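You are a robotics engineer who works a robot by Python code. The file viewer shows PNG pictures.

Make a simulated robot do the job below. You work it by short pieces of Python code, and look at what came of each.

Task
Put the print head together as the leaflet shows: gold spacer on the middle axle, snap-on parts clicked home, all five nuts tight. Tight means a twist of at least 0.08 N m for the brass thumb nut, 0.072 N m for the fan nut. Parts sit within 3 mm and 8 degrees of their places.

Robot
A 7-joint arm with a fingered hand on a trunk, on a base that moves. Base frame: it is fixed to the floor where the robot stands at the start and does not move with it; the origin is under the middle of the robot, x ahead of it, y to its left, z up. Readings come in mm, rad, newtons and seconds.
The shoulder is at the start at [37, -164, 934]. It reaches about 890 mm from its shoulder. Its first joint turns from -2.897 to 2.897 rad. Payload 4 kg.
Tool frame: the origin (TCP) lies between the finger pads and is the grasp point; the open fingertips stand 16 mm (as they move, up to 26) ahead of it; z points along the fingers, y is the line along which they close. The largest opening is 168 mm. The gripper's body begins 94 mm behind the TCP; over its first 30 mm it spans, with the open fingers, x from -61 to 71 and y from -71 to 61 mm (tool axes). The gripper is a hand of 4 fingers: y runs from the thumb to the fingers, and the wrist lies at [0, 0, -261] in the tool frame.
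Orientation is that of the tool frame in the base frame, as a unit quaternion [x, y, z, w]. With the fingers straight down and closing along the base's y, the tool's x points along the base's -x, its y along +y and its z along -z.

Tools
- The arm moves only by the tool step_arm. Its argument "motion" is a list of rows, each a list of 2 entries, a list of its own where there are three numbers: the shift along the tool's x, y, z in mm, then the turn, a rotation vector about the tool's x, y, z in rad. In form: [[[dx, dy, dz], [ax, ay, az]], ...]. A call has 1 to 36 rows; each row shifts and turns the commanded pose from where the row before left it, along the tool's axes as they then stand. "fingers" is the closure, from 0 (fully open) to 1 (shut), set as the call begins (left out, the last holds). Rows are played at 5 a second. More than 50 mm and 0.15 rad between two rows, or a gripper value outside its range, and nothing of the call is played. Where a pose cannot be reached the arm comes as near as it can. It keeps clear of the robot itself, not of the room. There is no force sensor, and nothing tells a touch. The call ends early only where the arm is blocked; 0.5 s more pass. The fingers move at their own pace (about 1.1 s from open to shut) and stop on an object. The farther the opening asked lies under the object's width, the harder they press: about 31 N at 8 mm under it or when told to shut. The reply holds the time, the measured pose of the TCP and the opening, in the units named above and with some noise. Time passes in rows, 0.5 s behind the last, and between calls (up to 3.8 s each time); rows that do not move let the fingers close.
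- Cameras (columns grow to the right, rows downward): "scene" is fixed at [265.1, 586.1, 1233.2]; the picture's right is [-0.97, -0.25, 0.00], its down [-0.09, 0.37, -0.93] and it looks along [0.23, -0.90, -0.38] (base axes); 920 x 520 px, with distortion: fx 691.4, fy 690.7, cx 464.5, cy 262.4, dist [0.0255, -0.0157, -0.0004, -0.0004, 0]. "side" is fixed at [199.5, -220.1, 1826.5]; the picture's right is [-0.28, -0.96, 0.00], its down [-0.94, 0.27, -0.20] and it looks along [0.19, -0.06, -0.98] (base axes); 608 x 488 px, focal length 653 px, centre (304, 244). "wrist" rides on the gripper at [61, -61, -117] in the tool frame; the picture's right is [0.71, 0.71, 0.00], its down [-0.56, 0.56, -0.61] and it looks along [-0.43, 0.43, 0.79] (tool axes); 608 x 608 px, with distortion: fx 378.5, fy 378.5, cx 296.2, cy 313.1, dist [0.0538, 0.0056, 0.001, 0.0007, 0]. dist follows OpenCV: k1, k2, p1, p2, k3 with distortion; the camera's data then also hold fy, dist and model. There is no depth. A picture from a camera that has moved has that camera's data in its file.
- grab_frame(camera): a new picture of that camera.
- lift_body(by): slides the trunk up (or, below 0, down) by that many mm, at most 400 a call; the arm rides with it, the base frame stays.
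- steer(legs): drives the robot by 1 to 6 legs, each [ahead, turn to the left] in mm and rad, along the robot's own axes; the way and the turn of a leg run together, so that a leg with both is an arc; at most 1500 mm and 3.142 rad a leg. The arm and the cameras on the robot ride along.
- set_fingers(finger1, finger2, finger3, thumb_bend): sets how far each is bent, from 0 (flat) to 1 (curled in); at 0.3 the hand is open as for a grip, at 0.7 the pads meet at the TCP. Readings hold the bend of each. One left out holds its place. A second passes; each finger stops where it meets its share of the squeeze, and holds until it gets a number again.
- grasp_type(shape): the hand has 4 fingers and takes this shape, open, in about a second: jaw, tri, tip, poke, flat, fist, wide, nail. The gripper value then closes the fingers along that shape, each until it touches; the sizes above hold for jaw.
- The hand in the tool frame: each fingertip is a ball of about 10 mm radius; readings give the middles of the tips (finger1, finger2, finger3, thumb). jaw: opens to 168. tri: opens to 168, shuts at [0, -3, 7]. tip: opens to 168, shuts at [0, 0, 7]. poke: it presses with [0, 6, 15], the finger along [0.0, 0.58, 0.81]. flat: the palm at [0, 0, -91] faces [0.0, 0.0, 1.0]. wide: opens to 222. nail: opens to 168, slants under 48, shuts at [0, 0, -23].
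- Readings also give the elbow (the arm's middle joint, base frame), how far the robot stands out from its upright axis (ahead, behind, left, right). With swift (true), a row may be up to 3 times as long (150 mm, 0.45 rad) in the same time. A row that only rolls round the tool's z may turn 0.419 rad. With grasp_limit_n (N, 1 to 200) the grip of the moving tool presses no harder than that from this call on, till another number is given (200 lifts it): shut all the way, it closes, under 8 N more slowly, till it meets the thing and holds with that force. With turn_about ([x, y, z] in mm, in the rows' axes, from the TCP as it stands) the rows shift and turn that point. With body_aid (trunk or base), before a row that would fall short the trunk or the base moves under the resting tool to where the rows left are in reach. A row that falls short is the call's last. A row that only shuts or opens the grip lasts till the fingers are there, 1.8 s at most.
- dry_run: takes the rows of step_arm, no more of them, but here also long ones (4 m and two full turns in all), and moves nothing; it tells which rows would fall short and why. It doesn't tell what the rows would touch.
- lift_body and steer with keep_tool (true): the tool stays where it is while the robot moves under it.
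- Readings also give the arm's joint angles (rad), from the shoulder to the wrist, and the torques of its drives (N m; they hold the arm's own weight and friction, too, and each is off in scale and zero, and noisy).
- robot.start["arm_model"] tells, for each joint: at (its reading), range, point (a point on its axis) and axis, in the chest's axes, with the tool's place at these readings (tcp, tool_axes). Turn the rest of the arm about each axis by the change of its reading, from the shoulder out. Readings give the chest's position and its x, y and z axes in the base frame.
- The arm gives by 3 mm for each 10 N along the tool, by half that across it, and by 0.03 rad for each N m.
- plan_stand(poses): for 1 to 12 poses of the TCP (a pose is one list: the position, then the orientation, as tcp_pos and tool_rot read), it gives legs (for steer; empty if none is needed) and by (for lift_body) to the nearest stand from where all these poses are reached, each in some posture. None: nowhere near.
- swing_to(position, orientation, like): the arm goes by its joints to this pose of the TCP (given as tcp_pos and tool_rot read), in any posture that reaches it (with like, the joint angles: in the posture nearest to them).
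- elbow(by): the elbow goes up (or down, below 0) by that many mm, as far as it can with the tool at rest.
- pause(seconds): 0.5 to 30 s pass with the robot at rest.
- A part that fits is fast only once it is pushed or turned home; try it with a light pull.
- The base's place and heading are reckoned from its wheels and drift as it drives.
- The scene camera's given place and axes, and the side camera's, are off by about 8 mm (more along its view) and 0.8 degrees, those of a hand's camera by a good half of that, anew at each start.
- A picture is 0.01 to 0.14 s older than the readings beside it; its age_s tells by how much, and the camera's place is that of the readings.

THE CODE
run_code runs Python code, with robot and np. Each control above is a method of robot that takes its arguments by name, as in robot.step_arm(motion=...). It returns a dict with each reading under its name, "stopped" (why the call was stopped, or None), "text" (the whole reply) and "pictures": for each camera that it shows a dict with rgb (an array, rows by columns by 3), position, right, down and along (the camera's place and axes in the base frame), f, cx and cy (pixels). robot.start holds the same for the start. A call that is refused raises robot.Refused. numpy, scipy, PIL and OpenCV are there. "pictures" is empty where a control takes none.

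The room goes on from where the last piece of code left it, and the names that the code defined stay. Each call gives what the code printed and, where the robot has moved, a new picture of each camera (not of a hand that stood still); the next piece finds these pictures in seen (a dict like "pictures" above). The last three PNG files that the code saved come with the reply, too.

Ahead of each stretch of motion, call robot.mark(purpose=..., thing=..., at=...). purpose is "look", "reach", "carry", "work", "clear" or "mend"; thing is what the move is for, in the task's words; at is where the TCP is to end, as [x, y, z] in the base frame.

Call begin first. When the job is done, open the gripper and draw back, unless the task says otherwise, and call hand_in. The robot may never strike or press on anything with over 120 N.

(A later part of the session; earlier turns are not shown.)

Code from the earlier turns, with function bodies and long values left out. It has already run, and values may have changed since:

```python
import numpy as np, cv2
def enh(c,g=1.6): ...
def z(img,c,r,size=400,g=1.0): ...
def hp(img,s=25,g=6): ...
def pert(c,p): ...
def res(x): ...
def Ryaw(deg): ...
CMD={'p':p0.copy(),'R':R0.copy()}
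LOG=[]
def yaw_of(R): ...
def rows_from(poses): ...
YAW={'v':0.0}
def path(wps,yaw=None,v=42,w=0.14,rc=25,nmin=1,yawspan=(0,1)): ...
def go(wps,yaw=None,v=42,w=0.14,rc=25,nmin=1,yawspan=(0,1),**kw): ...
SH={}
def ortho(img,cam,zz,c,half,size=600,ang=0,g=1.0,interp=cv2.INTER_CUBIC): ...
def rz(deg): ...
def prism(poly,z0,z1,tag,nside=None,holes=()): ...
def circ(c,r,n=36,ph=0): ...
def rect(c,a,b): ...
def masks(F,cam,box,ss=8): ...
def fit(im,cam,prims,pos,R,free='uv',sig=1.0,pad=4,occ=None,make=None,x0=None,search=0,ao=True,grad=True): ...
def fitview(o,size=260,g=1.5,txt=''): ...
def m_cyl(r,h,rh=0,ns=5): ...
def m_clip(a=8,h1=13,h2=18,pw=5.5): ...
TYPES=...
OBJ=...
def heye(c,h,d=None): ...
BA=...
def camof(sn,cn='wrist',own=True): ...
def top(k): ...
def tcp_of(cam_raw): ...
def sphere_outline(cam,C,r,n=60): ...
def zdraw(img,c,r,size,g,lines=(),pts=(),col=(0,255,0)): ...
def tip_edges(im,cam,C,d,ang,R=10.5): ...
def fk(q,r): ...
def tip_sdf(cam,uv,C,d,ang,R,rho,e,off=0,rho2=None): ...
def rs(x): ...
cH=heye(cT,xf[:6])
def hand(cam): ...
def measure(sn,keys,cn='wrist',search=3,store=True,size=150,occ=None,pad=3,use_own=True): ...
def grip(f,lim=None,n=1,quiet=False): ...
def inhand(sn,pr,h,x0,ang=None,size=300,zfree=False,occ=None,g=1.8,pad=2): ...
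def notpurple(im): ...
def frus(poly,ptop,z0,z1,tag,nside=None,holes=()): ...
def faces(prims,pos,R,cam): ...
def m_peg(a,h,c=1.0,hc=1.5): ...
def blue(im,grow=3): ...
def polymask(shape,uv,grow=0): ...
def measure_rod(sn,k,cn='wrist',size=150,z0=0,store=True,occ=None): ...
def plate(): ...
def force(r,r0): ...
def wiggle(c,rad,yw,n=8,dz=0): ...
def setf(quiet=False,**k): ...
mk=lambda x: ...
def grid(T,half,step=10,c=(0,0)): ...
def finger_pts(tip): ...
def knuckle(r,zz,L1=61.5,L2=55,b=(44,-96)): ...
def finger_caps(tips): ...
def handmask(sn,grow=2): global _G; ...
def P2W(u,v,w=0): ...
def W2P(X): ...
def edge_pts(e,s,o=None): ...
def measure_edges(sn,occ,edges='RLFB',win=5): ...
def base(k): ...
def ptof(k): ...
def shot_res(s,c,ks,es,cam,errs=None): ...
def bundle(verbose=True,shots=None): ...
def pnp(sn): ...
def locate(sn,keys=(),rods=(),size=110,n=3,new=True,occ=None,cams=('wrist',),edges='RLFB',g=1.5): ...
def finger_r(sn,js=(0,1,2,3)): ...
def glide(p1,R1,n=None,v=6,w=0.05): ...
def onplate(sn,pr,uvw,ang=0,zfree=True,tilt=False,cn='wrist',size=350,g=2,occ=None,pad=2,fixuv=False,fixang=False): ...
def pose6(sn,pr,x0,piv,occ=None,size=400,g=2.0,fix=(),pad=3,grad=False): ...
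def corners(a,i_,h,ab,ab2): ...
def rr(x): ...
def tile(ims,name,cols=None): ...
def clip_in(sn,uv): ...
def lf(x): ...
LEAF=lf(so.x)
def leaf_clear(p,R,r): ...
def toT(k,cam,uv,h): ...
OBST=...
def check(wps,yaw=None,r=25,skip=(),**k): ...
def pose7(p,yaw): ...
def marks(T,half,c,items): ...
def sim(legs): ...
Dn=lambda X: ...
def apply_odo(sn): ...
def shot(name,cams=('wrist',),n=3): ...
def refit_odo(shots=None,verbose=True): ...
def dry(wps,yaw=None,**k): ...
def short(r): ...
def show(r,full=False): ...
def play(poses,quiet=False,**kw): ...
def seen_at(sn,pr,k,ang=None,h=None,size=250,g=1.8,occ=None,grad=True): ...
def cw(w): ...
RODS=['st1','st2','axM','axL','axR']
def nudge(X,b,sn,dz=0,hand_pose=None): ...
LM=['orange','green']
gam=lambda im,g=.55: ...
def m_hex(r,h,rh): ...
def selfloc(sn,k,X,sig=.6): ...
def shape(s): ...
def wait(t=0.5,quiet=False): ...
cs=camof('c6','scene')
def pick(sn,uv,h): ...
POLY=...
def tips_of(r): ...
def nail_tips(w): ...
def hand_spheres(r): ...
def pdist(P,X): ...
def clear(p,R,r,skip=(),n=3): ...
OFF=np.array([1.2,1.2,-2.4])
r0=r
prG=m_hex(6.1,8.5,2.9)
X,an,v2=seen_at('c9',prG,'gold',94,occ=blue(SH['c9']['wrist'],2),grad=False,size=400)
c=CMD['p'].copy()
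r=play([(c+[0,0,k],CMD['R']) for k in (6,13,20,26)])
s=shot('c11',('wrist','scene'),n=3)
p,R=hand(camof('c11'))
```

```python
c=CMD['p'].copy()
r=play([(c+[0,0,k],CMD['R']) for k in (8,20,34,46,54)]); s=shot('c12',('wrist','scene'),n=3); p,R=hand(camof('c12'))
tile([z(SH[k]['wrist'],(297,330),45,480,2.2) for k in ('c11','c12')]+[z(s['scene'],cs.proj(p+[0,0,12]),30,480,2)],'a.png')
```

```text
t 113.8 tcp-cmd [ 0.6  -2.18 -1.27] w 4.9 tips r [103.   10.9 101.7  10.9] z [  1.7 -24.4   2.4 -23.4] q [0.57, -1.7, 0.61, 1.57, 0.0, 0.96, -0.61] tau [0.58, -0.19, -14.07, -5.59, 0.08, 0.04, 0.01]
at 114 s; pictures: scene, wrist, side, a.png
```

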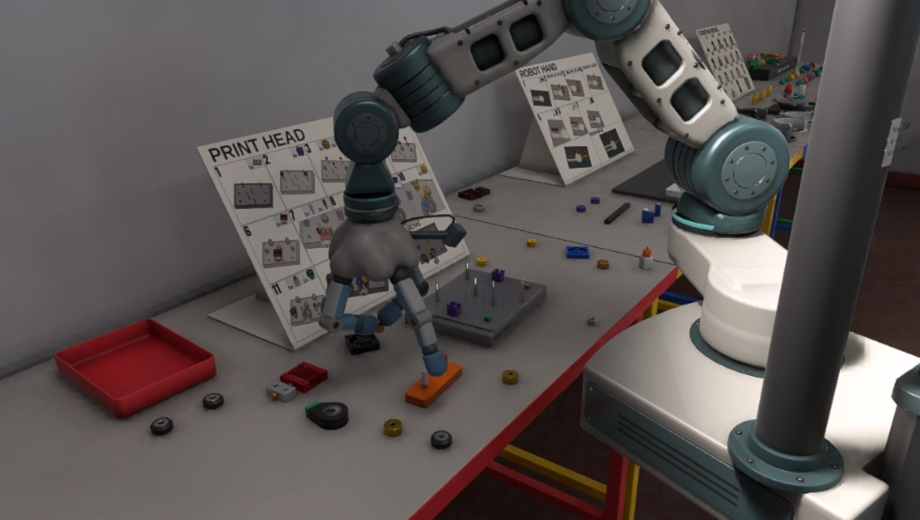

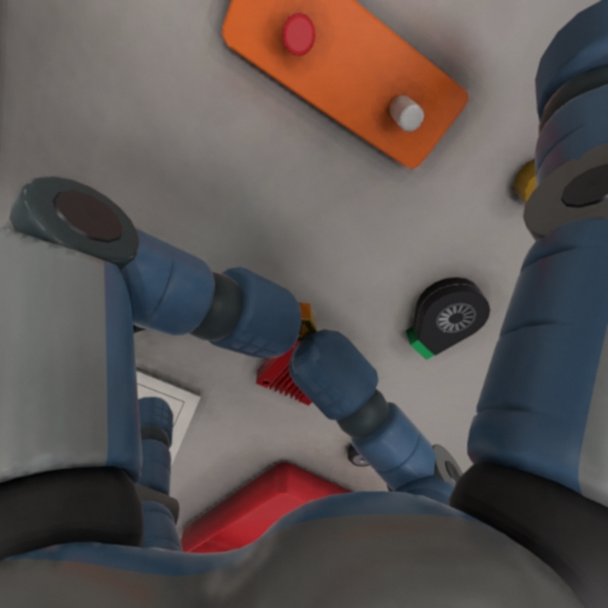

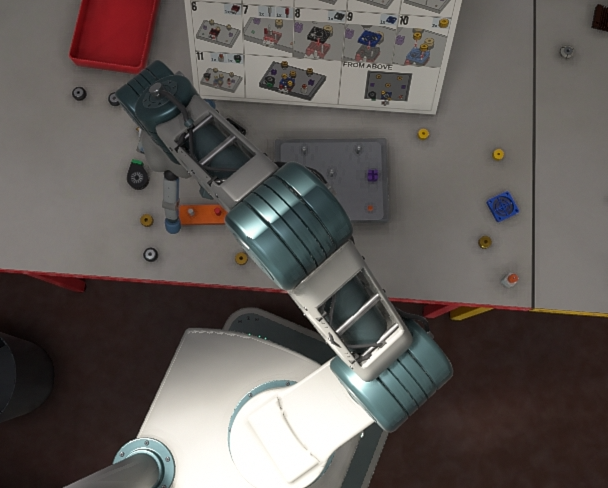

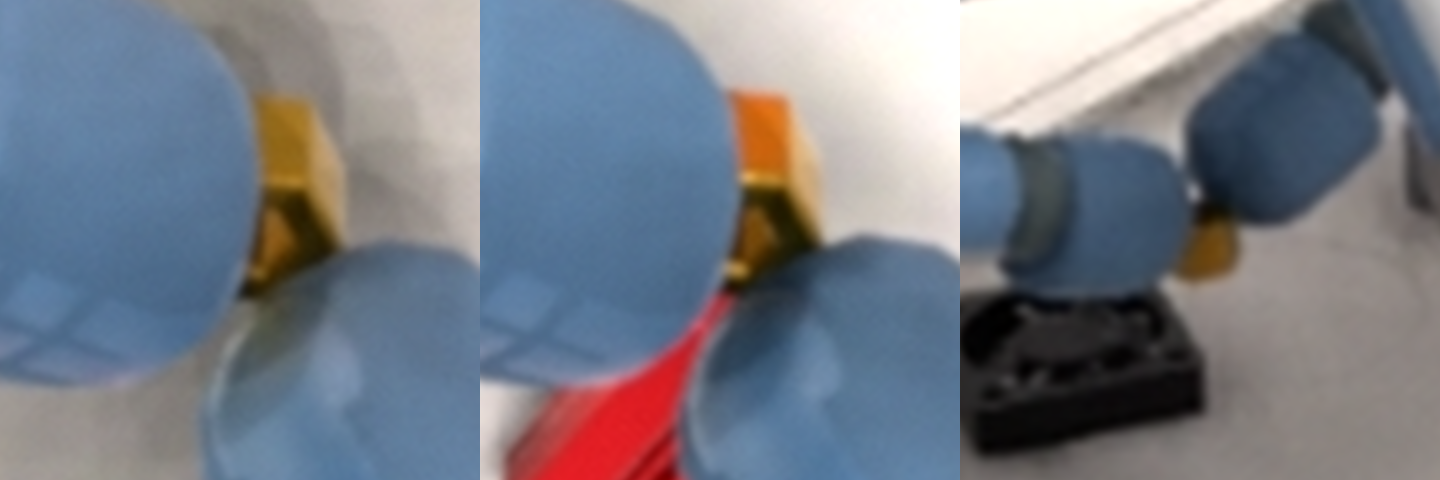

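```python
r=setf(finger1=0.0,finger3=0.0); s=shot('c13',('wrist','scene'),n=3); p,R=hand(camof('c13'))
V=[]
for sn in ('c9','c10','c11','c12','c13'):
    z0=-9.3 if sn in('c9','c10') else -7.5
    y,b,v=pose6(sn,prG,[1,0,z0-4,0,0,-123.5+0],4,fix=(2,),size=330,occ=blue(SH[sn]['wrist'],1),pad=2); V.append(v)
tile(V,'a.png')
T_=nail_tips(4); T_[[0,2],0]*=128/124; T_[[0,2],2]=-16
for ya in range(-130,-60,10): print(ya,clear(base('axM')+[0,0,16-7.5],Ryaw(ya),T_,['axM']),clear(base('axM')+[0,0,2-7.5],Ryaw(ya),T_,['axM'],2))
```

```text
t 114.8 tcp-cmd [ 0.5  -2.18 -1.77] w 98.7 tips r [111.5  10.9 110.5  12.2] z [ -1.4 -24.4  -2.5 -24. ] q [0.57, -1.7, 0.61, 1.57, 0.0, 0.96, -0.61] tau [0.55, 0.07, -14.22, -5.57, 0.03, -0.03, -0.01]
c9 pivot [  0.66   0.13 -13.3 ] rot [   7.19   -4.56 -120.98] base [ 0.17  0.15 -9.33] rms 6.1
c10 pivot [  1.77   0.28 -13.3 ] rot [  -2.73  -35.84 -115.05] base [ 0.88  2.07 -9.84] rms 9.0
c11 pivot [  1.26   0.76 -11.5 ] rot [  -0.67    8.24 -124.42] base [ 1.51  0.37 -7.53] rms 7.6
c12 pivot [  1.34   0.64 -11.5 ] rot [   1.04    8.26 -124.88] base [ 1.5   0.2  -7.53] rms 10.0
c13 pivot [  1.35   0.68 -11.5 ] rot [  -0.27    7.47 -125.1 ] base [ 1.56  0.31 -7.52] rms 10.3
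-130 [(-11.0, 'st1'), (13.8, 'axR'), (19.4, 'plate')] [(-11.0, 'st1'), (5.4, 'plate')]
-120 [(-7.6, 'st1'), (17.7, 'st2'), (19.4, 'plate')] [(-7.6, 'st1'), (5.4, 'plate')]
-110 [(-0.3, 'st1'), (6.5, 'st2'), (19.4, 'plate')] [(-0.3, 'st1'), (5.4, 'plate')]
-100 [(-3.5, 'st2'), (6.3, 'st1'), (19.4, 'plate')] [(-3.9, 'st2'), (5.4, 'plate')]
-90 [(-6.2, 'st2'), (11.8, 'st1'), (19.4, 'plate')] [(-6.7, 'st2'), (5.4, 'plate')]
-80 [(2.2, 'st2'), (12.7, 'axL'), (16.8, 'st1')] [(2.0, 'st2'), (5.4, 'plate')]
-70 [(5.8, 'axL'), (13.2, 'st2'), (19.4, 'plate')] [(-1.4, 'axL'), (5.4, 'plate')]
at 115 s; pictures: scene, wrist, side, a.png
```

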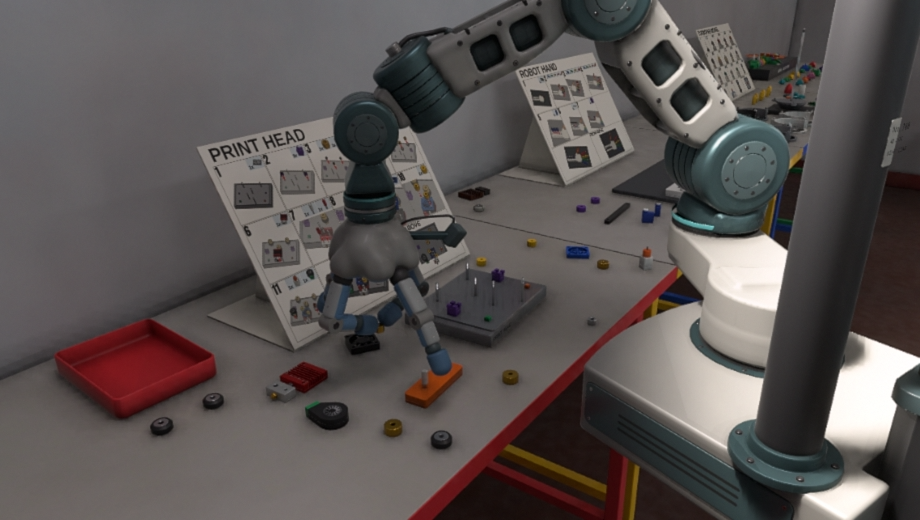

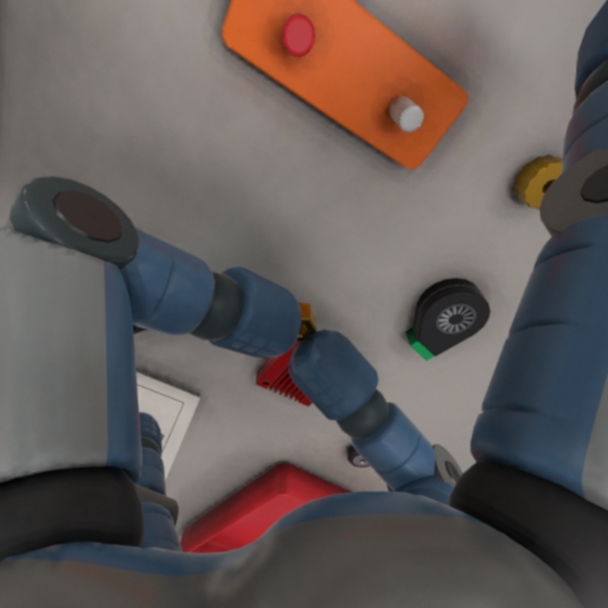

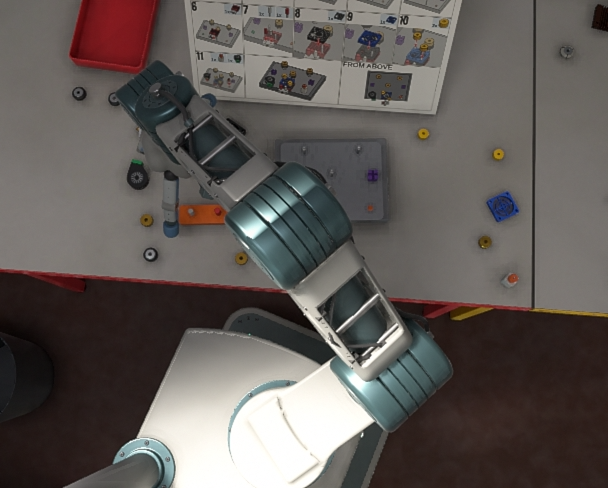

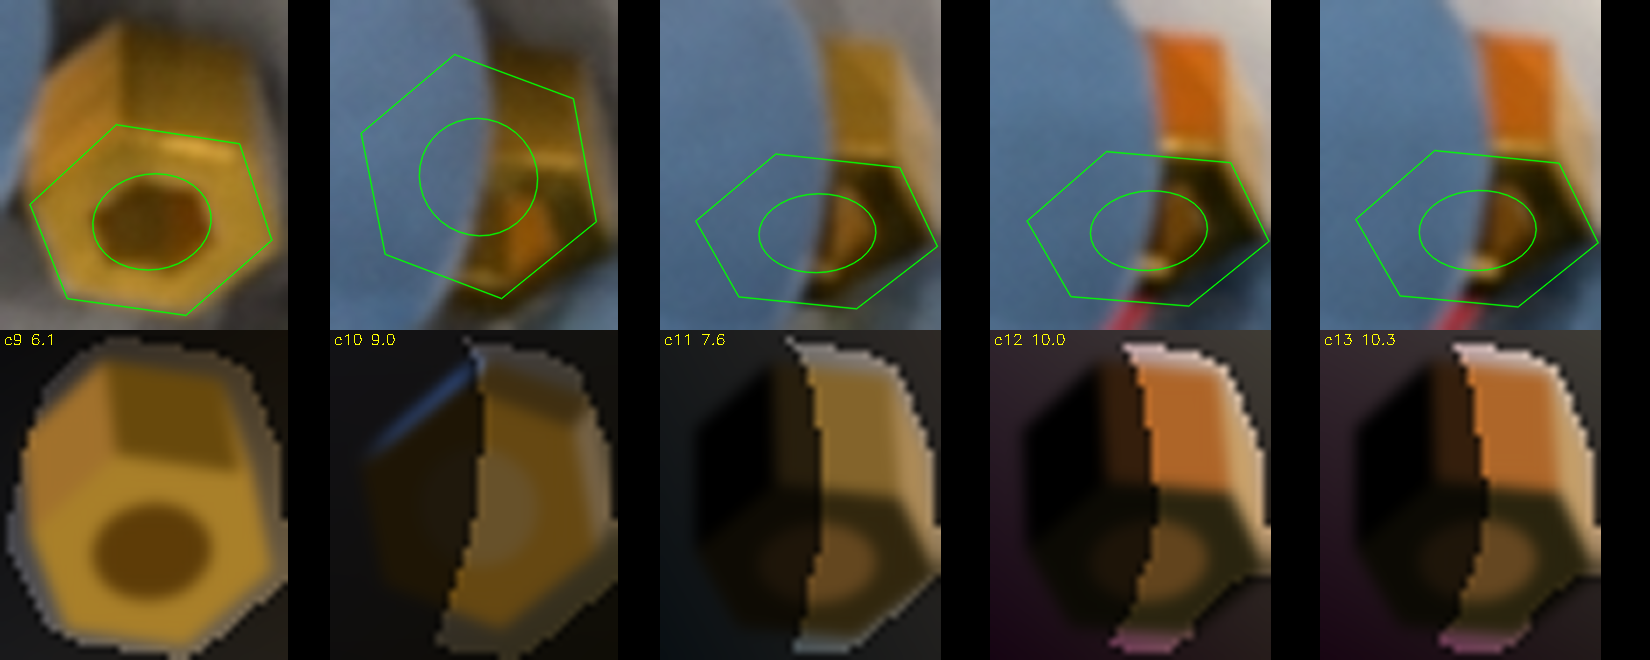

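```python
import inspect
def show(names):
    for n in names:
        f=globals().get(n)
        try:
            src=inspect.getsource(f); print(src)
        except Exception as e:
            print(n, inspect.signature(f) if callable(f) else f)
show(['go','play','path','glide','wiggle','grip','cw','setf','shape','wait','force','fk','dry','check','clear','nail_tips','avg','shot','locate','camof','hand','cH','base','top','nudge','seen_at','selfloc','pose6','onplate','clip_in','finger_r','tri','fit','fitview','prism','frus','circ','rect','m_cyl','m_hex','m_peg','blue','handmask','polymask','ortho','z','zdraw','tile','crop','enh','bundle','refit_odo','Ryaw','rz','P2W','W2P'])
print(CMD,YAW,OFF)
print(OBST); print(list(POLY.keys()) if isinstance(POLY,dict) else len(POLY)); print(list(OBJ.keys()),list(TYPES.keys()))
```

```text
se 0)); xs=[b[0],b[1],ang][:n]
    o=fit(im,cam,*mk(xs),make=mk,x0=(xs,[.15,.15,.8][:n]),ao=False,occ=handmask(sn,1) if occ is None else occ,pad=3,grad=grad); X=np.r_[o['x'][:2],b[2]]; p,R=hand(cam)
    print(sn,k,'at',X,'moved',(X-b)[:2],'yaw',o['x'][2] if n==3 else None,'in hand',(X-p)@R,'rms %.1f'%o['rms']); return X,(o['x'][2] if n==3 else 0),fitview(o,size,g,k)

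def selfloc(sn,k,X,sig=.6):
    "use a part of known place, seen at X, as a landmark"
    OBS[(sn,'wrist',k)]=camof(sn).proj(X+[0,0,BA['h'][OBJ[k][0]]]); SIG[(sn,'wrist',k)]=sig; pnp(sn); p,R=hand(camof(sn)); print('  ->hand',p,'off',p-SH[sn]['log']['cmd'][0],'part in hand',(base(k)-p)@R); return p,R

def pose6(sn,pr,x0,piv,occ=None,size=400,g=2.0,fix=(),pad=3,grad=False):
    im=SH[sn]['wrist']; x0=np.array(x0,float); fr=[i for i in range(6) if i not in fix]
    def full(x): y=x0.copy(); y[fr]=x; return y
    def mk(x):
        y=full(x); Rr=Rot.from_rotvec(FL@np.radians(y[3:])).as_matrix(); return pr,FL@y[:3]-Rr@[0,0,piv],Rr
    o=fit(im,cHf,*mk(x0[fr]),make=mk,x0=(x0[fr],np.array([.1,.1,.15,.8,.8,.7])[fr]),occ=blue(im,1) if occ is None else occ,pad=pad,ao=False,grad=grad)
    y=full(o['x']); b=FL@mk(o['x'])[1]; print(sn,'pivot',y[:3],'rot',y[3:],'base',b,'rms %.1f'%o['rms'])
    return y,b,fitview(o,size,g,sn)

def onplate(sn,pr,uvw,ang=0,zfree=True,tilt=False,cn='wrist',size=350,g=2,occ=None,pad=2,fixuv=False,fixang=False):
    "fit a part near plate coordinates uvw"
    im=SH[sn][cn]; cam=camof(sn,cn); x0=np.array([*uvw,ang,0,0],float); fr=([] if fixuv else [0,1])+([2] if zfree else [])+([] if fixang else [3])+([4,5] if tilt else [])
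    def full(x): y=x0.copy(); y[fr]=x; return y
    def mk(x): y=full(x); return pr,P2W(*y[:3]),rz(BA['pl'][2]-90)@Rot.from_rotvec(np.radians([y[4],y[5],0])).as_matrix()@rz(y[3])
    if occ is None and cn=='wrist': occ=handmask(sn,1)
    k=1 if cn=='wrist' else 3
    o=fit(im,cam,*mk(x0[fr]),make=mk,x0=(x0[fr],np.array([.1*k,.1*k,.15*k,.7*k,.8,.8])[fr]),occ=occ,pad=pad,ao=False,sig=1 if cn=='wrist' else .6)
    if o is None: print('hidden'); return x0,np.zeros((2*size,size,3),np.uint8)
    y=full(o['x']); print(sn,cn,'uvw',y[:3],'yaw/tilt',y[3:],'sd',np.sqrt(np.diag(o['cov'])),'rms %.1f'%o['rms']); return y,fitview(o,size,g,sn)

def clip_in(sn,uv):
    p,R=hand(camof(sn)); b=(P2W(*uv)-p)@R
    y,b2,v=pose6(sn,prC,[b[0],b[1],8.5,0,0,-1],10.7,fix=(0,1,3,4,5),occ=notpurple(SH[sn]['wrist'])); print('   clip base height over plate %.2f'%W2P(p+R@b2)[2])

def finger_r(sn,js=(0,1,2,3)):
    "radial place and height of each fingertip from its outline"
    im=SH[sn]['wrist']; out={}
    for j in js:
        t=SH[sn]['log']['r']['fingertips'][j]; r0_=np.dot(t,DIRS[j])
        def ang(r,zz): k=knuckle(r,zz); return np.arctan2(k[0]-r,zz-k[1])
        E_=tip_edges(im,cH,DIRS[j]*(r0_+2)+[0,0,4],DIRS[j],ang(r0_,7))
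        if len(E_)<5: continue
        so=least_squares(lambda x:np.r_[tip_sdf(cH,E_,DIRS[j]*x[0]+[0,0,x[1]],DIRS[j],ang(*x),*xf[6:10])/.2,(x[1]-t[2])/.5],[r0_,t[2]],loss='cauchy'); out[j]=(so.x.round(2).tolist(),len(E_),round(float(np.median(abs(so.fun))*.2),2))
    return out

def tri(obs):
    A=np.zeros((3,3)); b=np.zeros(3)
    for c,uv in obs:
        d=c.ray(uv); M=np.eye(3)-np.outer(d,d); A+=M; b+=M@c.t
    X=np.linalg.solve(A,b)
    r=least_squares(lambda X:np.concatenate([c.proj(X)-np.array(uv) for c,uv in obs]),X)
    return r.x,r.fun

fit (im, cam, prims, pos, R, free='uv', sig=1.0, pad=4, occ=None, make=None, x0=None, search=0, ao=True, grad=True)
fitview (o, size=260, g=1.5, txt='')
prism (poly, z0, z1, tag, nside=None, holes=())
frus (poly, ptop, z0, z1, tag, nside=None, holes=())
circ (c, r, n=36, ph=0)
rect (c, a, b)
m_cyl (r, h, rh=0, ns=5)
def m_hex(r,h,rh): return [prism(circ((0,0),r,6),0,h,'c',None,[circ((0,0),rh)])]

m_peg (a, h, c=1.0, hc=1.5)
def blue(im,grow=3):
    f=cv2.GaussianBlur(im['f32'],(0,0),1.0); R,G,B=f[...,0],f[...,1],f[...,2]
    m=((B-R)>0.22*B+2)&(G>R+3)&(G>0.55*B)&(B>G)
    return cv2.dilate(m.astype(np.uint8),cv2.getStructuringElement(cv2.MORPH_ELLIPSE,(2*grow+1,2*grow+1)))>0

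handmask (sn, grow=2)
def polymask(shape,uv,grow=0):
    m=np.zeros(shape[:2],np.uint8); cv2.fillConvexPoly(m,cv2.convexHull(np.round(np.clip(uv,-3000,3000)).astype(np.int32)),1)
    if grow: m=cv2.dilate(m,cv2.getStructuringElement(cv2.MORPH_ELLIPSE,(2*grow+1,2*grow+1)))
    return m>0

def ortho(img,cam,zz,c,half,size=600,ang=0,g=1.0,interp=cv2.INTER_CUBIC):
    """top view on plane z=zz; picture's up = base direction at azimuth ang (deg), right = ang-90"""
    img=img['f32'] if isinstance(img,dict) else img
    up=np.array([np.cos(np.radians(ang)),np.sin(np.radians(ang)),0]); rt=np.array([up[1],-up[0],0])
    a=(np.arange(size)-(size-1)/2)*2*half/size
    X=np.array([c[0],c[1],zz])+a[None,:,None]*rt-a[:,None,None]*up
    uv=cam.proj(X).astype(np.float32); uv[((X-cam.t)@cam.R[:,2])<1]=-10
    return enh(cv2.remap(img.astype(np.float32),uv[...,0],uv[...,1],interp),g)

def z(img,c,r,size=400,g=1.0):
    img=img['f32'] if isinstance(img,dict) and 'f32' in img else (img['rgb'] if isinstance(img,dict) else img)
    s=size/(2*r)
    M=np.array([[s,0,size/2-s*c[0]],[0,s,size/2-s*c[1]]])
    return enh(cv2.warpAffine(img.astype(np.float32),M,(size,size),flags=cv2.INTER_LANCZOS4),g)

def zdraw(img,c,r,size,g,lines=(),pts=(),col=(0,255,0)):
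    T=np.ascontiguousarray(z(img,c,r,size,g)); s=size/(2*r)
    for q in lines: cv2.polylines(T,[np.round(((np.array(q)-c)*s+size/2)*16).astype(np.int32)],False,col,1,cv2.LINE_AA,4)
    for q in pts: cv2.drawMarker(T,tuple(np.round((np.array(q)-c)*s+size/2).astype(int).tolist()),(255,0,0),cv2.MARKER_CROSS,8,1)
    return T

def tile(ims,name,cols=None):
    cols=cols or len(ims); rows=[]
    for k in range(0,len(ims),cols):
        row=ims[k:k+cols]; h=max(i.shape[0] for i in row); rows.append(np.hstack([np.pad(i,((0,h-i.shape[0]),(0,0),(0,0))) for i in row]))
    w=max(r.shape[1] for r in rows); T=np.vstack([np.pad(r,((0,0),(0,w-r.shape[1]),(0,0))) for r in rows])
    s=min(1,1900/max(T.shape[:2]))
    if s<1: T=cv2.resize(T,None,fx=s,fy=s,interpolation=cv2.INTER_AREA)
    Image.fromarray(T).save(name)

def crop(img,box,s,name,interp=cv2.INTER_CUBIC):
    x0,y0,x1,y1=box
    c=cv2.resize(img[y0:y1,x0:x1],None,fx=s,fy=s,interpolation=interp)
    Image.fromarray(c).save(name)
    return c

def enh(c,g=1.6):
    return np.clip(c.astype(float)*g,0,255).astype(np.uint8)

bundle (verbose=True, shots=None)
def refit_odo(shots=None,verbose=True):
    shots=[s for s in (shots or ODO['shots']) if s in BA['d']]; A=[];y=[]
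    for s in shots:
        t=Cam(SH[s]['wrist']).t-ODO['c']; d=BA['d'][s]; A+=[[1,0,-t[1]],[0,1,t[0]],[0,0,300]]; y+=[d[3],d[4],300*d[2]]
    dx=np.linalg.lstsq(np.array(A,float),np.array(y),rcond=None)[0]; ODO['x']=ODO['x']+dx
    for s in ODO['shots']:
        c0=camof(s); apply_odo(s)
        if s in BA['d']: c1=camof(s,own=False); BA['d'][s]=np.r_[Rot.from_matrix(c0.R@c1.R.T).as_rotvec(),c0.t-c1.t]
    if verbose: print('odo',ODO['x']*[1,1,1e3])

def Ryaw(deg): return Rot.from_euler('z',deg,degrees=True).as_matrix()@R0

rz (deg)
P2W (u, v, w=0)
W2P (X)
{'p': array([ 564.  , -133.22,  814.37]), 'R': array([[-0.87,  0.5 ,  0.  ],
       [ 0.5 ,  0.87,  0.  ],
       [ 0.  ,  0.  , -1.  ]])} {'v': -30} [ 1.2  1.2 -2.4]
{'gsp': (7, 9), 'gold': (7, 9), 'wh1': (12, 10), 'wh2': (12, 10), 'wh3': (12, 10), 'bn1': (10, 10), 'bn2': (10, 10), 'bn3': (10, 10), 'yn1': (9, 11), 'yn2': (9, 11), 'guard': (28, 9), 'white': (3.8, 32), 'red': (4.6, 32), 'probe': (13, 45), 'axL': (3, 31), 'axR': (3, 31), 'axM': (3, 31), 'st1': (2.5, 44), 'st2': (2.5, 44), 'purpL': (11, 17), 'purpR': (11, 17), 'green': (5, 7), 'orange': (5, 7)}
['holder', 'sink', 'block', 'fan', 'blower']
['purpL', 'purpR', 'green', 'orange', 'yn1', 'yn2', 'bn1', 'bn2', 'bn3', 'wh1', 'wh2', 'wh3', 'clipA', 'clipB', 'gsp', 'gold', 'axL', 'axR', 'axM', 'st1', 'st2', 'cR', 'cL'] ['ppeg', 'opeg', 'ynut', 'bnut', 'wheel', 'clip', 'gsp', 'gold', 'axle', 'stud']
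at 115 s; pictures: none, as the robot has not moved
```

```python
src=show
print(LOG[-1]['r'].keys()); print(LOG[-1]['r']['text'])
def show(r):
    print('t',r.get('time'),'stopped',r.get('stopped'),'tcp',np.round(r['tcp_pos'],1),'d',np.round(np.array(r['tcp_pos'])-CMD['p'],1),'open',r.get('opening'))
src(['short','rows_from','hand_spheres','leaf_clear','knuckle'])
print(cH.t,cH.R)
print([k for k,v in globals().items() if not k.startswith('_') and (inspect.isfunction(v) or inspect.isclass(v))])
```

```text
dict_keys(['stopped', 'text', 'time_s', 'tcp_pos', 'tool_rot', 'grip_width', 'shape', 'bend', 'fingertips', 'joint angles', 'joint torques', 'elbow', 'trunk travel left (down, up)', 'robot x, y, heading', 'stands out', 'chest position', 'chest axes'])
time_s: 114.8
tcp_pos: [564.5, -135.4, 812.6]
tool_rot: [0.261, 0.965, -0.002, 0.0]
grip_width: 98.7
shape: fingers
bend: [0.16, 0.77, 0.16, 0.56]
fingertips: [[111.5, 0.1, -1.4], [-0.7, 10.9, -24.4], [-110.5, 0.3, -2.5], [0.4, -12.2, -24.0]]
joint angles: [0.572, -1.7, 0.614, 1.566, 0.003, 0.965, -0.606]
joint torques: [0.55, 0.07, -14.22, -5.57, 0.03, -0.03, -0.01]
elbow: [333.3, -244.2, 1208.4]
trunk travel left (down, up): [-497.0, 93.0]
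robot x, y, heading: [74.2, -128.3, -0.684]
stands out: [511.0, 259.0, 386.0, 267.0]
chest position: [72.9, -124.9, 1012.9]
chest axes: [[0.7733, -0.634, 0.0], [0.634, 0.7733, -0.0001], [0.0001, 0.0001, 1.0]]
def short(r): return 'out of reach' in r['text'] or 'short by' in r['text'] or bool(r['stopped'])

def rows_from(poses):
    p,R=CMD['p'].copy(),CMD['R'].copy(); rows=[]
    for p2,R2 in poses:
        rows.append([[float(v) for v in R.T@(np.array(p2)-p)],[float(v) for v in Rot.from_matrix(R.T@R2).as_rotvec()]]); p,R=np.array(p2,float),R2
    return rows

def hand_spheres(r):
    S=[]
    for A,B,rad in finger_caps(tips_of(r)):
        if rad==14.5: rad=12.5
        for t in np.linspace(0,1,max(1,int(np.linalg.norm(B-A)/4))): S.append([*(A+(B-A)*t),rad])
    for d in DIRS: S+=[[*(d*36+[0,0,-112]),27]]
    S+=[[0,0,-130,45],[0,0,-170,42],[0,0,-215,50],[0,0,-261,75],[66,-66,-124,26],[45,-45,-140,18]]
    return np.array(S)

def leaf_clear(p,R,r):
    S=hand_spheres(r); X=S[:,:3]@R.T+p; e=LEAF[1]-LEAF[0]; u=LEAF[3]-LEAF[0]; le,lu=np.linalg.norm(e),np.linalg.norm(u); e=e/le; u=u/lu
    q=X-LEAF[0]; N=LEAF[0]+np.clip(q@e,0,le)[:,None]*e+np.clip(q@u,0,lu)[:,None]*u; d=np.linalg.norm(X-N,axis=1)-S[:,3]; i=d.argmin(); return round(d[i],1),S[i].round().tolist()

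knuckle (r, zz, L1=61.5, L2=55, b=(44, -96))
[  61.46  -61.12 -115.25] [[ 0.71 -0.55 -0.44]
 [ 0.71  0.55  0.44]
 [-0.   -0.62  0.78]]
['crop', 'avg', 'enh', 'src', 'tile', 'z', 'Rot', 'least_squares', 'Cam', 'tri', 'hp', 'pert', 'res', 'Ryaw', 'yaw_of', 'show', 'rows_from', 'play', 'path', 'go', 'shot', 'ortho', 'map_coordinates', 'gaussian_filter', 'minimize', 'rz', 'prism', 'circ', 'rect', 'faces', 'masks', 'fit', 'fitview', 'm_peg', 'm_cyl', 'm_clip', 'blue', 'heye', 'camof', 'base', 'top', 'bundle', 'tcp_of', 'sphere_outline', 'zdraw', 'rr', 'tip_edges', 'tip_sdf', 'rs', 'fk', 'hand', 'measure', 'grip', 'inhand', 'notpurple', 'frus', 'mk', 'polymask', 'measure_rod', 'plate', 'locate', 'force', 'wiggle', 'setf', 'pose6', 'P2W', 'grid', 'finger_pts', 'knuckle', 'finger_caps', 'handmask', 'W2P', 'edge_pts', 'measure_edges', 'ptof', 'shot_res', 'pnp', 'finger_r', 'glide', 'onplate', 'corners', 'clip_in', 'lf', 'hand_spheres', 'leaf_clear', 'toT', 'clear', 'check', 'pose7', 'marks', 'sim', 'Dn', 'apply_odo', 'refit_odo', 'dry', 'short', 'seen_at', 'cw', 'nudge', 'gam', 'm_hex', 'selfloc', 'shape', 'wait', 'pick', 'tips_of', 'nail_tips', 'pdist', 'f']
at 115 s; pictures: none, as the robot has not moved
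```

```python
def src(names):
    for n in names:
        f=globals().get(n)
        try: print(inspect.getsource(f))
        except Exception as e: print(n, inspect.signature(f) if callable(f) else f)
def show(r):
    print('t',r.get('time_s'),'stopped',r.get('stopped'),'tcp',np.round(r['tcp_pos'],1),'d',np.round(np.array(r['tcp_pos'])-CMD['p'],1),'w',r.get('grip_width'),'bend',r.get('bend'),'\n   tips',r.get('fingertips'),'tq',r.get('joint torques'))
    if short(r): print(r['text'][:400])
show(LOG[-1]['r'])
s=shot('d0',('wrist','scene','side'),3)
tile([enh(s['wrist']['rgb'],1.6),enh(s['side']['rgb'],1.2)],'a.png'); tile([enh(s['scene']['rgb'],1.2)],'b.png')
```

```text
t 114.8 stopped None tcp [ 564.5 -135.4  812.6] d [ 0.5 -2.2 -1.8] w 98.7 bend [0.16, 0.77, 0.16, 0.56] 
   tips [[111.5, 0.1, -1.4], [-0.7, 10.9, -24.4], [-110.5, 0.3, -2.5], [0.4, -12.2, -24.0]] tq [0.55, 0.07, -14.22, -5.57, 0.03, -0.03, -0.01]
at 115 s; pictures: a.png, b.png
```

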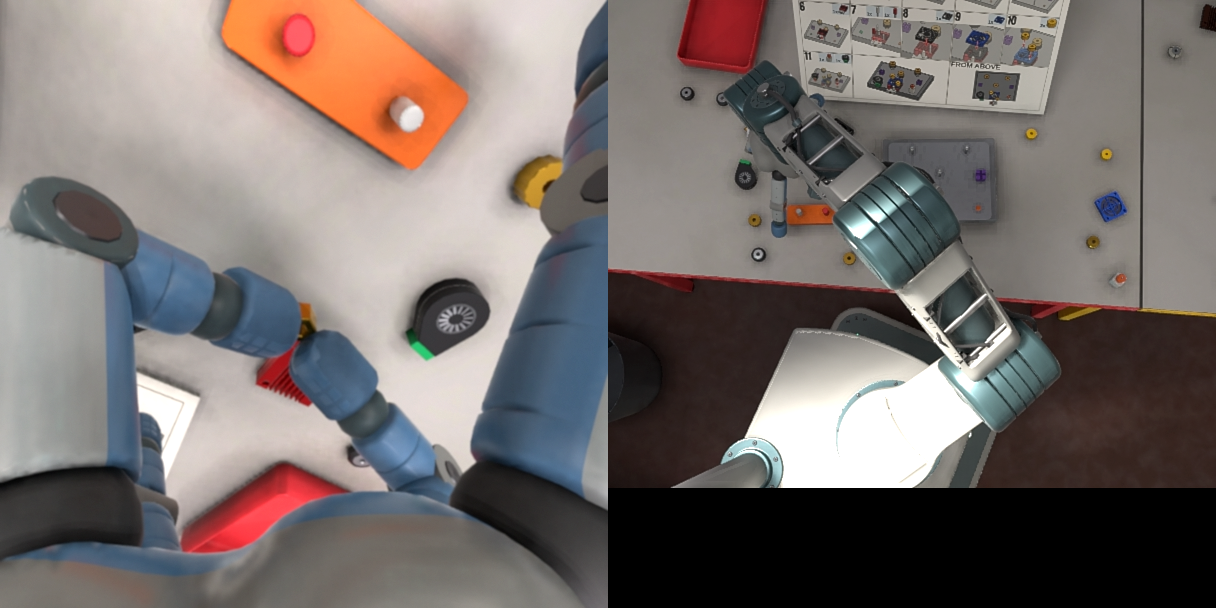

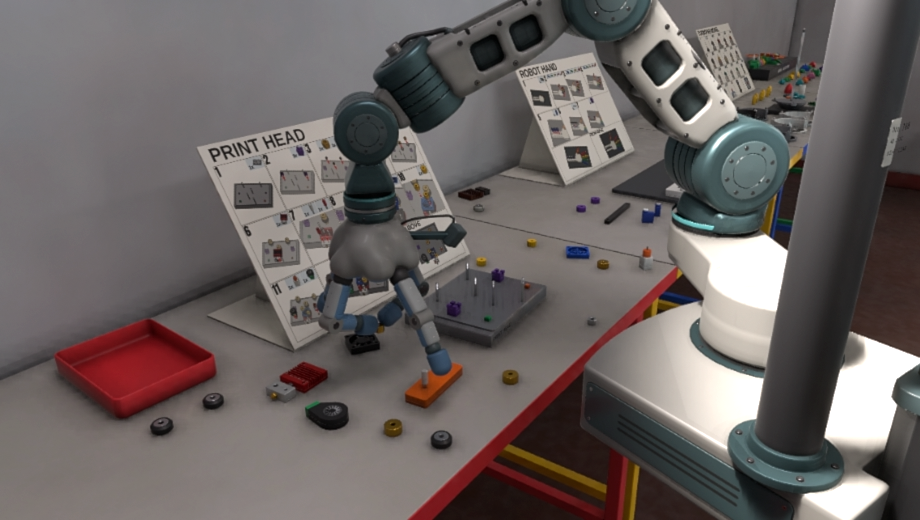

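```python
print(base('axM'),top('axM'),BA['pl'],BA['zt'],BA.get('zp'))
T=[z(SH[k]['wrist'],(303,328),40,500,2.2) for k in ('c12','c13','d0')]
tile(T,'a.png')
tips=np.array([[124,0,-13],[-0.7,10.9,-24.4],[-124,0,-13],[0.4,-12.2,-24.0]])
b=np.array([1.5,0.3,-7.5])
for yw in (-60,-65,-70,-74,-78,-85,-100,-110,-120,-30,-20,-10,0):
    R=Ryaw(yw); print(yw,[clear(P2W(0,0,w)-R@b,R,tips,skip=('axM','gold'),n=2) for w in (32,24,16)])
print(P2W(0,0,32)-Ryaw(-74)@b)
```

```text
[ 494.09 -350.76  773.  ] [ 494.09 -350.76  803.  ] [ 494.09 -350.78  -15.72] 748.471204307106 773.0018618425587
-60 [[(17.6, 'axL'), (26.2, 'st1')], [(10.0, 'axL'), (22.2, 'plate')], [(2.4, 'axL'), (14.8, 'plate')]]
-65 [[(18.5, 'axL'), (24.9, 'st1')], [(11.1, 'axL'), (21.4, 'plate')], [(4.0, 'axL'), (13.8, 'plate')]]
-70 [[(19.9, 'axL'), (20.3, 'st2')], [(13.0, 'axL'), (16.5, 'st2')], [(6.7, 'axL'), (14.6, 'st2')]]
-74 [[(16.7, 'st2'), (21.5, 'axL')], [(12.3, 'st2'), (15.0, 'axL')], [(9.5, 'axL'), (10.1, 'st2')]]
-78 [[(13.3, 'st2'), (20.0, 'st1')], [(8.3, 'st2'), (17.4, 'axL')], [(5.6, 'st2'), (12.5, 'axL')]]
-85 [[(8.7, 'st2'), (16.6, 'st1')], [(2.3, 'st2'), (15.8, 'st1')], [(-1.8, 'st2'), (15.8, 'st1')]]
-100 [[(7.2, 'st2'), (9.3, 'st1')], [(0.1, 'st2'), (8.0, 'st1')], [(-5.1, 'st2'), (7.9, 'st1')]]
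-110 [[(4.9, 'st1'), (12.8, 'st2')], [(1.4, 'st1'), (7.7, 'st2')], [(1.1, 'st1'), (4.9, 'st2')]]
-120 [[(1.1, 'st1'), (21.6, 'st2')], [(-4.9, 'st1'), (18.0, 'st2')], [(-5.9, 'st1'), (16.2, 'st2')]]
-30 [[(24.8, 'axL'), (26.1, 'leaflet')], [(19.4, 'axL'), (22.2, 'leaflet')], [(15.1, 'axL'), (16.0, 'purpR')]]
-20 [[(24.6, 'leaflet'), (27.2, 'st1')], [(20.6, 'leaflet'), (22.8, 'purpR')], [(15.2, 'purpR'), (16.0, 'purpL')]]
-10 [[(24.5, 'st1'), (25.9, 'st2')], [(21.2, 'st2'), (22.4, 'leaflet')], [(15.5, 'purpL'), (15.8, 'st2')]]
0 [[(21.0, 'st1'), (23.8, 'axR')], [(18.2, 'axR'), (20.0, 'st2')], [(13.9, 'axR'), (14.6, 'st2')]]
[ 494.22 -352.3   797.5 ]
at 115 s; pictures: a.png
```

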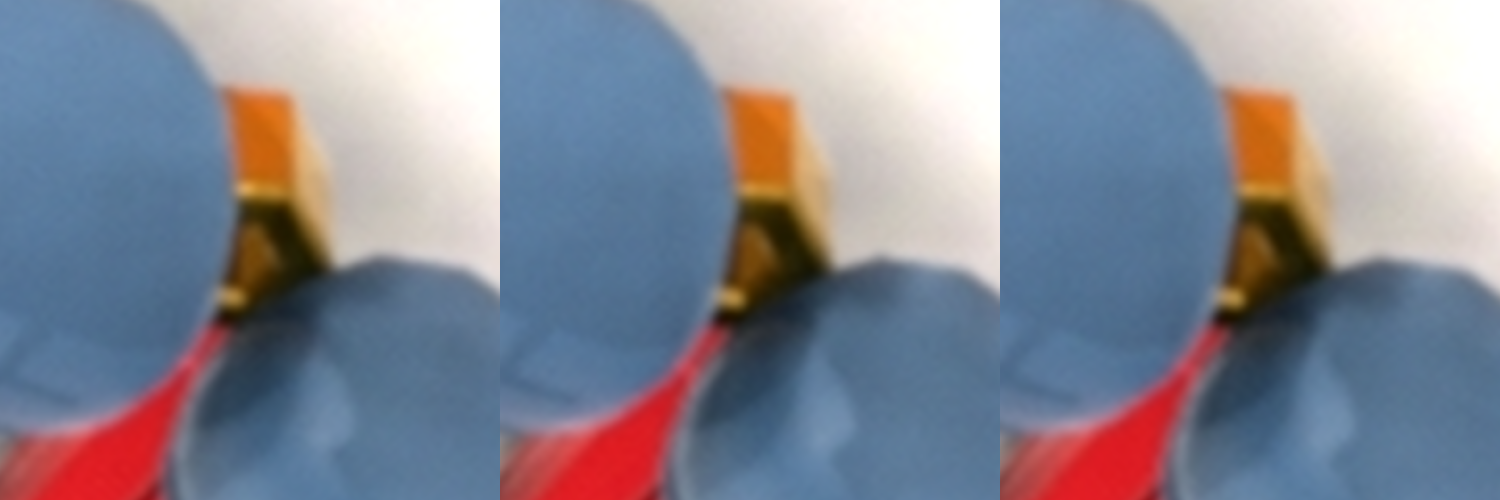

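```python
cur=np.array(LOG[-1]['r']['fingertips'])
for nm,tp in (('cur',cur),('out',np.array([[128,0,-3],cur[1],[-128,0,-3],cur[3]])),('open45',nail_tips(45))):
    print(nm)
    for yw in (-74,-40,-30,-20,-15,-10):
        R=Ryaw(yw); print(' ',yw,[clear(P2W(0,0,w)-R@b,R,tp,skip=('axM','gold'),n=3) for w in (32,18)])
print(LEAF)
print(W2P(LEAF))
```

```text
cur
  -74 [[(16.7, 'st2'), (18.0, 'plate'), (19.5, 'jig')], [(5.2, 'plate'), (5.5, 'jig'), (10.4, 'st2')]]
  -40 [[(20.4, 'axL'), (25.5, 'plate'), (27.1, 'jig')], [(9.2, 'axL'), (16.3, 'plate'), (17.1, 'jig')]]
  -30 [[(24.8, 'axL'), (29.4, 'st1'), (29.8, 'plate')], [(16.0, 'axL'), (17.9, 'purpR'), (20.0, 'purpL')]]
  -20 [[(19.8, 'st2'), (27.2, 'st1'), (30.1, 'axL')], [(13.2, 'st2'), (17.0, 'purpR'), (17.9, 'purpL')]]
  -15 [[(15.3, 'st2'), (26.0, 'st1'), (30.6, 'purpR')], [(8.5, 'st2'), (17.3, 'purpR'), (17.5, 'purpL')]]
  -10 [[(11.9, 'st2'), (24.5, 'st1'), (29.1, 'axR')], [(4.8, 'st2'), (17.4, 'purpL'), (17.9, 'purpR')]]
out
  -74 [[(16.7, 'st2'), (21.5, 'axL'), (21.5, 'st1')], [(10.4, 'st2'), (10.8, 'axL'), (11.1, 'jig')]]
  -40 [[(20.4, 'axL'), (23.0, 'leaflet'), (31.2, 'st1')], [(9.2, 'axL'), (16.2, 'leaflet'), (20.6, 'purpR')]]
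  -30 [[(18.1, 'leaflet'), (24.8, 'axL'), (29.4, 'st1')], [(11.2, 'leaflet'), (16.0, 'axL'), (17.9, 'purpR')]]
  -20 [[(16.5, 'leaflet'), (25.2, 'st2'), (27.2, 'st1')], [(9.6, 'leaflet'), (15.9, 'st2'), (17.0, 'purpR')]]
  -15 [[(16.9, 'leaflet'), (21.3, 'st2'), (26.0, 'st1')], [(10.1, 'leaflet'), (11.5, 'st2'), (17.3, 'purpR')]]
  -10 [[(18.3, 'leaflet'), (18.5, 'st2'), (24.5, 'st1')], [(8.3, 'st2'), (11.4, 'leaflet'), (17.4, 'purpL')]]
open45
  -74 [[(17.4, 'axL'), (18.7, 'st2'), (22.7, 'st1')], [(8.3, 'axL'), (12.7, 'st2'), (18.7, 'jig')]]
  -40 [[(16.2, 'axL'), (28.0, 'purpR'), (31.0, 'leaflet')], [(6.4, 'axL'), (16.7, 'purpR'), (21.1, 'purpL')]]
  -30 [[(20.8, 'axL'), (26.0, 'purpR'), (26.1, 'leaflet')], [(13.5, 'axL'), (13.6, 'purpR'), (16.4, 'purpL')]]
  -20 [[(24.6, 'leaflet'), (25.3, 'purpR'), (26.1, 'purpL')], [(12.7, 'purpR'), (13.6, 'purpL'), (17.7, 'leaflet')]]
  -15 [[(25.0, 'leaflet'), (25.5, 'purpR'), (25.7, 'purpL')], [(12.9, 'purpR'), (13.0, 'purpL'), (18.2, 'leaflet')]]
  -10 [[(25.4, 'axR'), (25.6, 'purpL'), (25.9, 'st2')], [(12.9, 'purpL'), (13.6, 'purpR'), (17.3, 'st2')]]
[[ 703.29 -167.19  748.46]
 [ 555.71 -562.27  748.46]
 [ 695.16 -614.36 1013.24]
 [ 842.74 -219.28 1013.24]]
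[[-233.42  151.62  -24.55]
 [ 186.87  116.63  -24.55]
 [ 199.22  264.98  240.24]
 [-221.07  299.96  240.24]]
at 115 s; pictures: none, as the robot has not moved
```

```python
R=Ryaw(-28); tgt=P2W(0,0,38)-R@b-OFF
wps=[[550,-175,845],[tgt[0],tgt[1],845],tgt]
print(check(wps,-28,np.array([[128,0,-3],cur[1],[-128,0,-3],cur[3]]),skip=('gold','axM')),check(wps,-28,cur,skip=('gold','axM')))
robot.mark(purpose='carry',thing='gold spacer',at=[float(v) for v in tgt])
r=go(wps,-28,v=35)
OBST.pop('gold',None)
p,R,V=locate('d1',LM,RODS)
print(W2P(p+R@b))
tile(V,'b.png',cols=8) if isinstance(V,list) else None
tile([enh(SH['d1']['wrist']['rgb'],1.6),z(SH['d1']['wrist'],(303,318),60,608,2.2)],'a.png')
```

```text
[(20.4, 'leaflet'), (29.9, 'st1'), (30.2, 'axL'), (55.7, 'fan')] [(29.9, 'st1'), (30.2, 'axL'), (30.8, 'st2'), (43.4, 'white')]
t 117.2 stopped None tcp [ 495.  -353.5  803.4] d [ 0.9 -0.6 -2.5] w 98.8 bend [0.16, 0.77, 0.15, 0.56] 
   tips [[111.5, 0.1, -1.4], [-0.7, 10.9, -24.4], [-112.6, -0.1, -3.5], [0.4, -12.2, -24.0]] tq [1.06, -0.45, -12.67, -4.93, 0.17, -0.12, 0.05]
d1 hand [ 494.15 -351.69  801.89] +- [0.04 0.06 0.13] off [ 0.07  1.26 -4.01] yaw -28.27 rot err [-1.95  5.72 -4.74] d [-0.77 -0.24  0.41]
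    {'orange': [-0.3, -0.3], 'green': [-0.3, 0.3], 'st1@0': [0.1, 0.1], 'st2@0': [-0.3, -0.5], 'axM@0': [-0.5, 0.1], 'R': [0.4, 0.2], 'L': [-0.2, 0.2], 'F': [-0.0, 0.1]}
[ 0.22 -1.06 36.39]
at 117 s; pictures: scene, wrist, side, b.png, a.png
```

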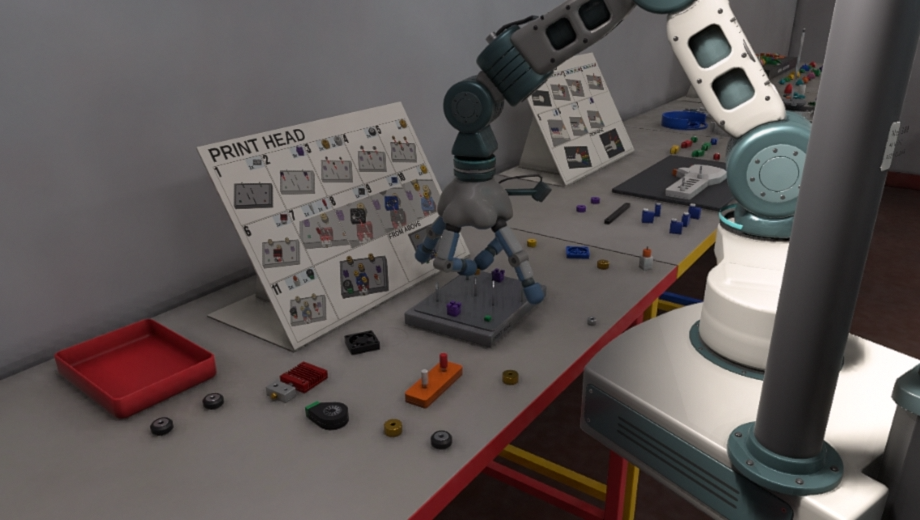

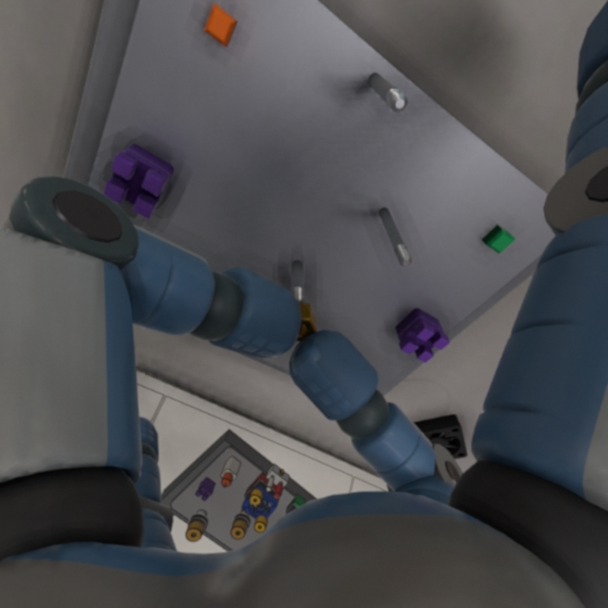

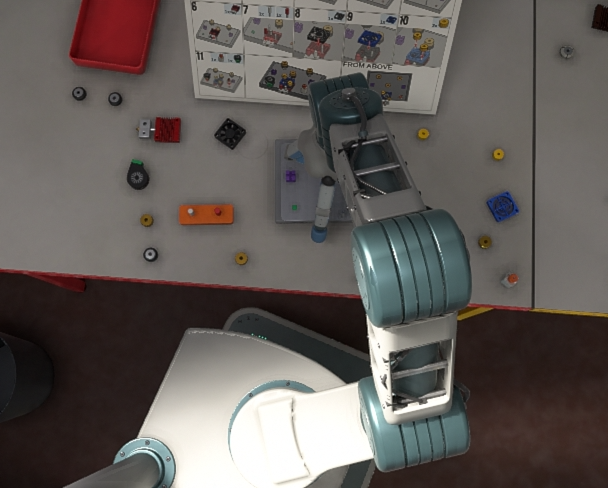

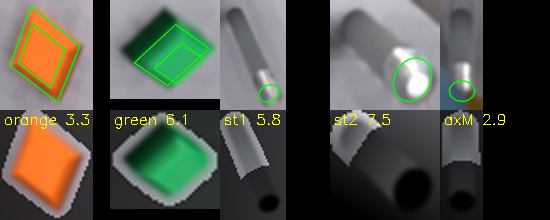

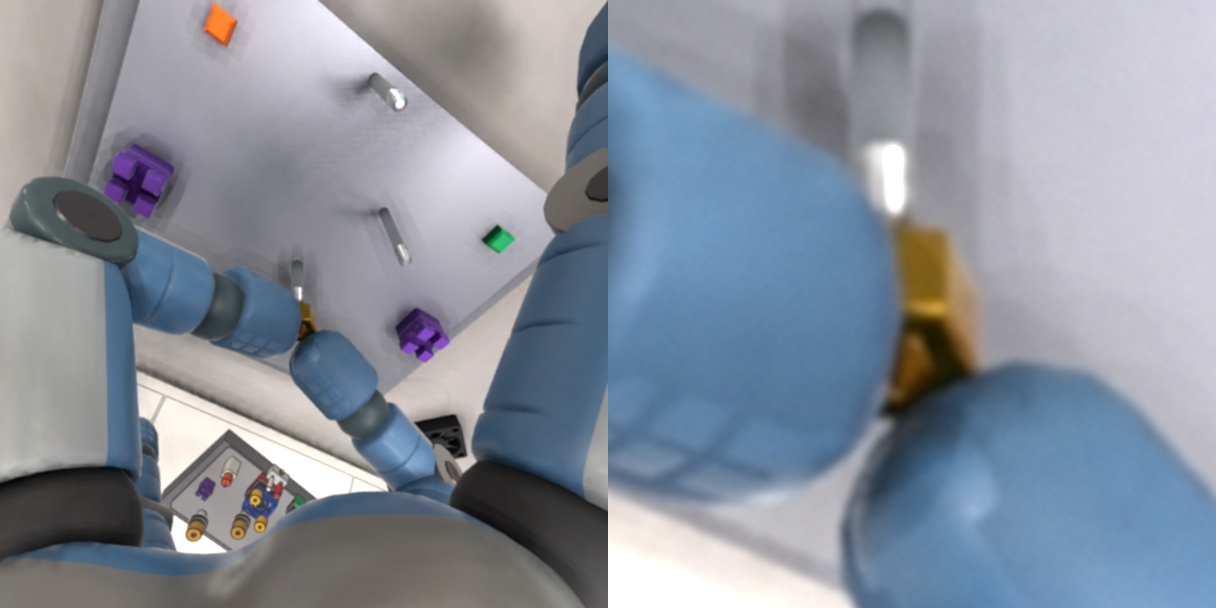

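```python
d=nudge(P2W(0,0,31.5),b,'d1'); print(d)
r=play(glide(CMD['p']+d,CMD['R'],n=3))
p,R,V=locate('d2',LM,RODS); print(W2P(p+R@b))
def pc(sn,X): return camof(sn).proj(X)
def ring(sn,uvw,r): return camof(sn).proj(np.array([P2W(uvw[0]+r*np.cos(a),uvw[1]+r*np.sin(a),uvw[2]) for a in np.linspace(0,2*np.pi,25)]))
def hring(c,r,n=25,ph=0): return cH.proj(np.array([[c[0]+r*np.cos(a+ph),c[1]+r*np.sin(a+ph),c[2]] for a in np.linspace(0,2*np.pi,n)]))
T=[zdraw(SH[k]['wrist'],(303,312),36,600,2.6,lines=[ring(k,(0,0,30),2.4),ring(k,(0,0,18),2.4)]) for k in ('d1','d2')]
T.append(zdraw(SH['d2']['wrist'],(303,312),36,600,2.6,lines=[hring(b,6.1,7),hring(b-[0,0,8.5],6.1,7),hring(b-[0,0,8.5],2.9)]))
tile(T,'a.png')
```

```text
[ 1.08 -0.08 -4.89]
t 118.1 stopped None tcp [ 494.  -353.5  801.6] d [-1.2 -0.5  0.6] w 98.8 bend [0.16, 0.77, 0.15, 0.56] 
   tips [[111.5, 0.1, -1.4], [-0.7, 10.9, -24.4], [-112.6, -0.1, -3.5], [0.4, -12.2, -24.0]] tq [0.69, -0.36, -12.59, -4.92, 0.15, -0.11, 0.0]
d2 hand [ 495.06 -351.93  799.1 ] +- [0.04 0.06 0.12] off [-0.1   1.1  -1.91] yaw -28.29 rot err [-1.51  4.53 -5.14] d [ 0.19 -0.7  -0.09]
    {'orange': [-0.5, -0.3], 'green': [-0.1, 0.4], 'st1@0': [0.2, 0.5], 'st2@0': [-0.1, -0.5], 'axM@0': [-0.1, 0.4], 'R': [0.3, 0.2], 'L': [0.0, 0.3], 'F': [0.0, 0.1]}
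[ 0.21 -0.13 33.6 ]
at 118 s; pictures: scene, wrist, side, a.png
```

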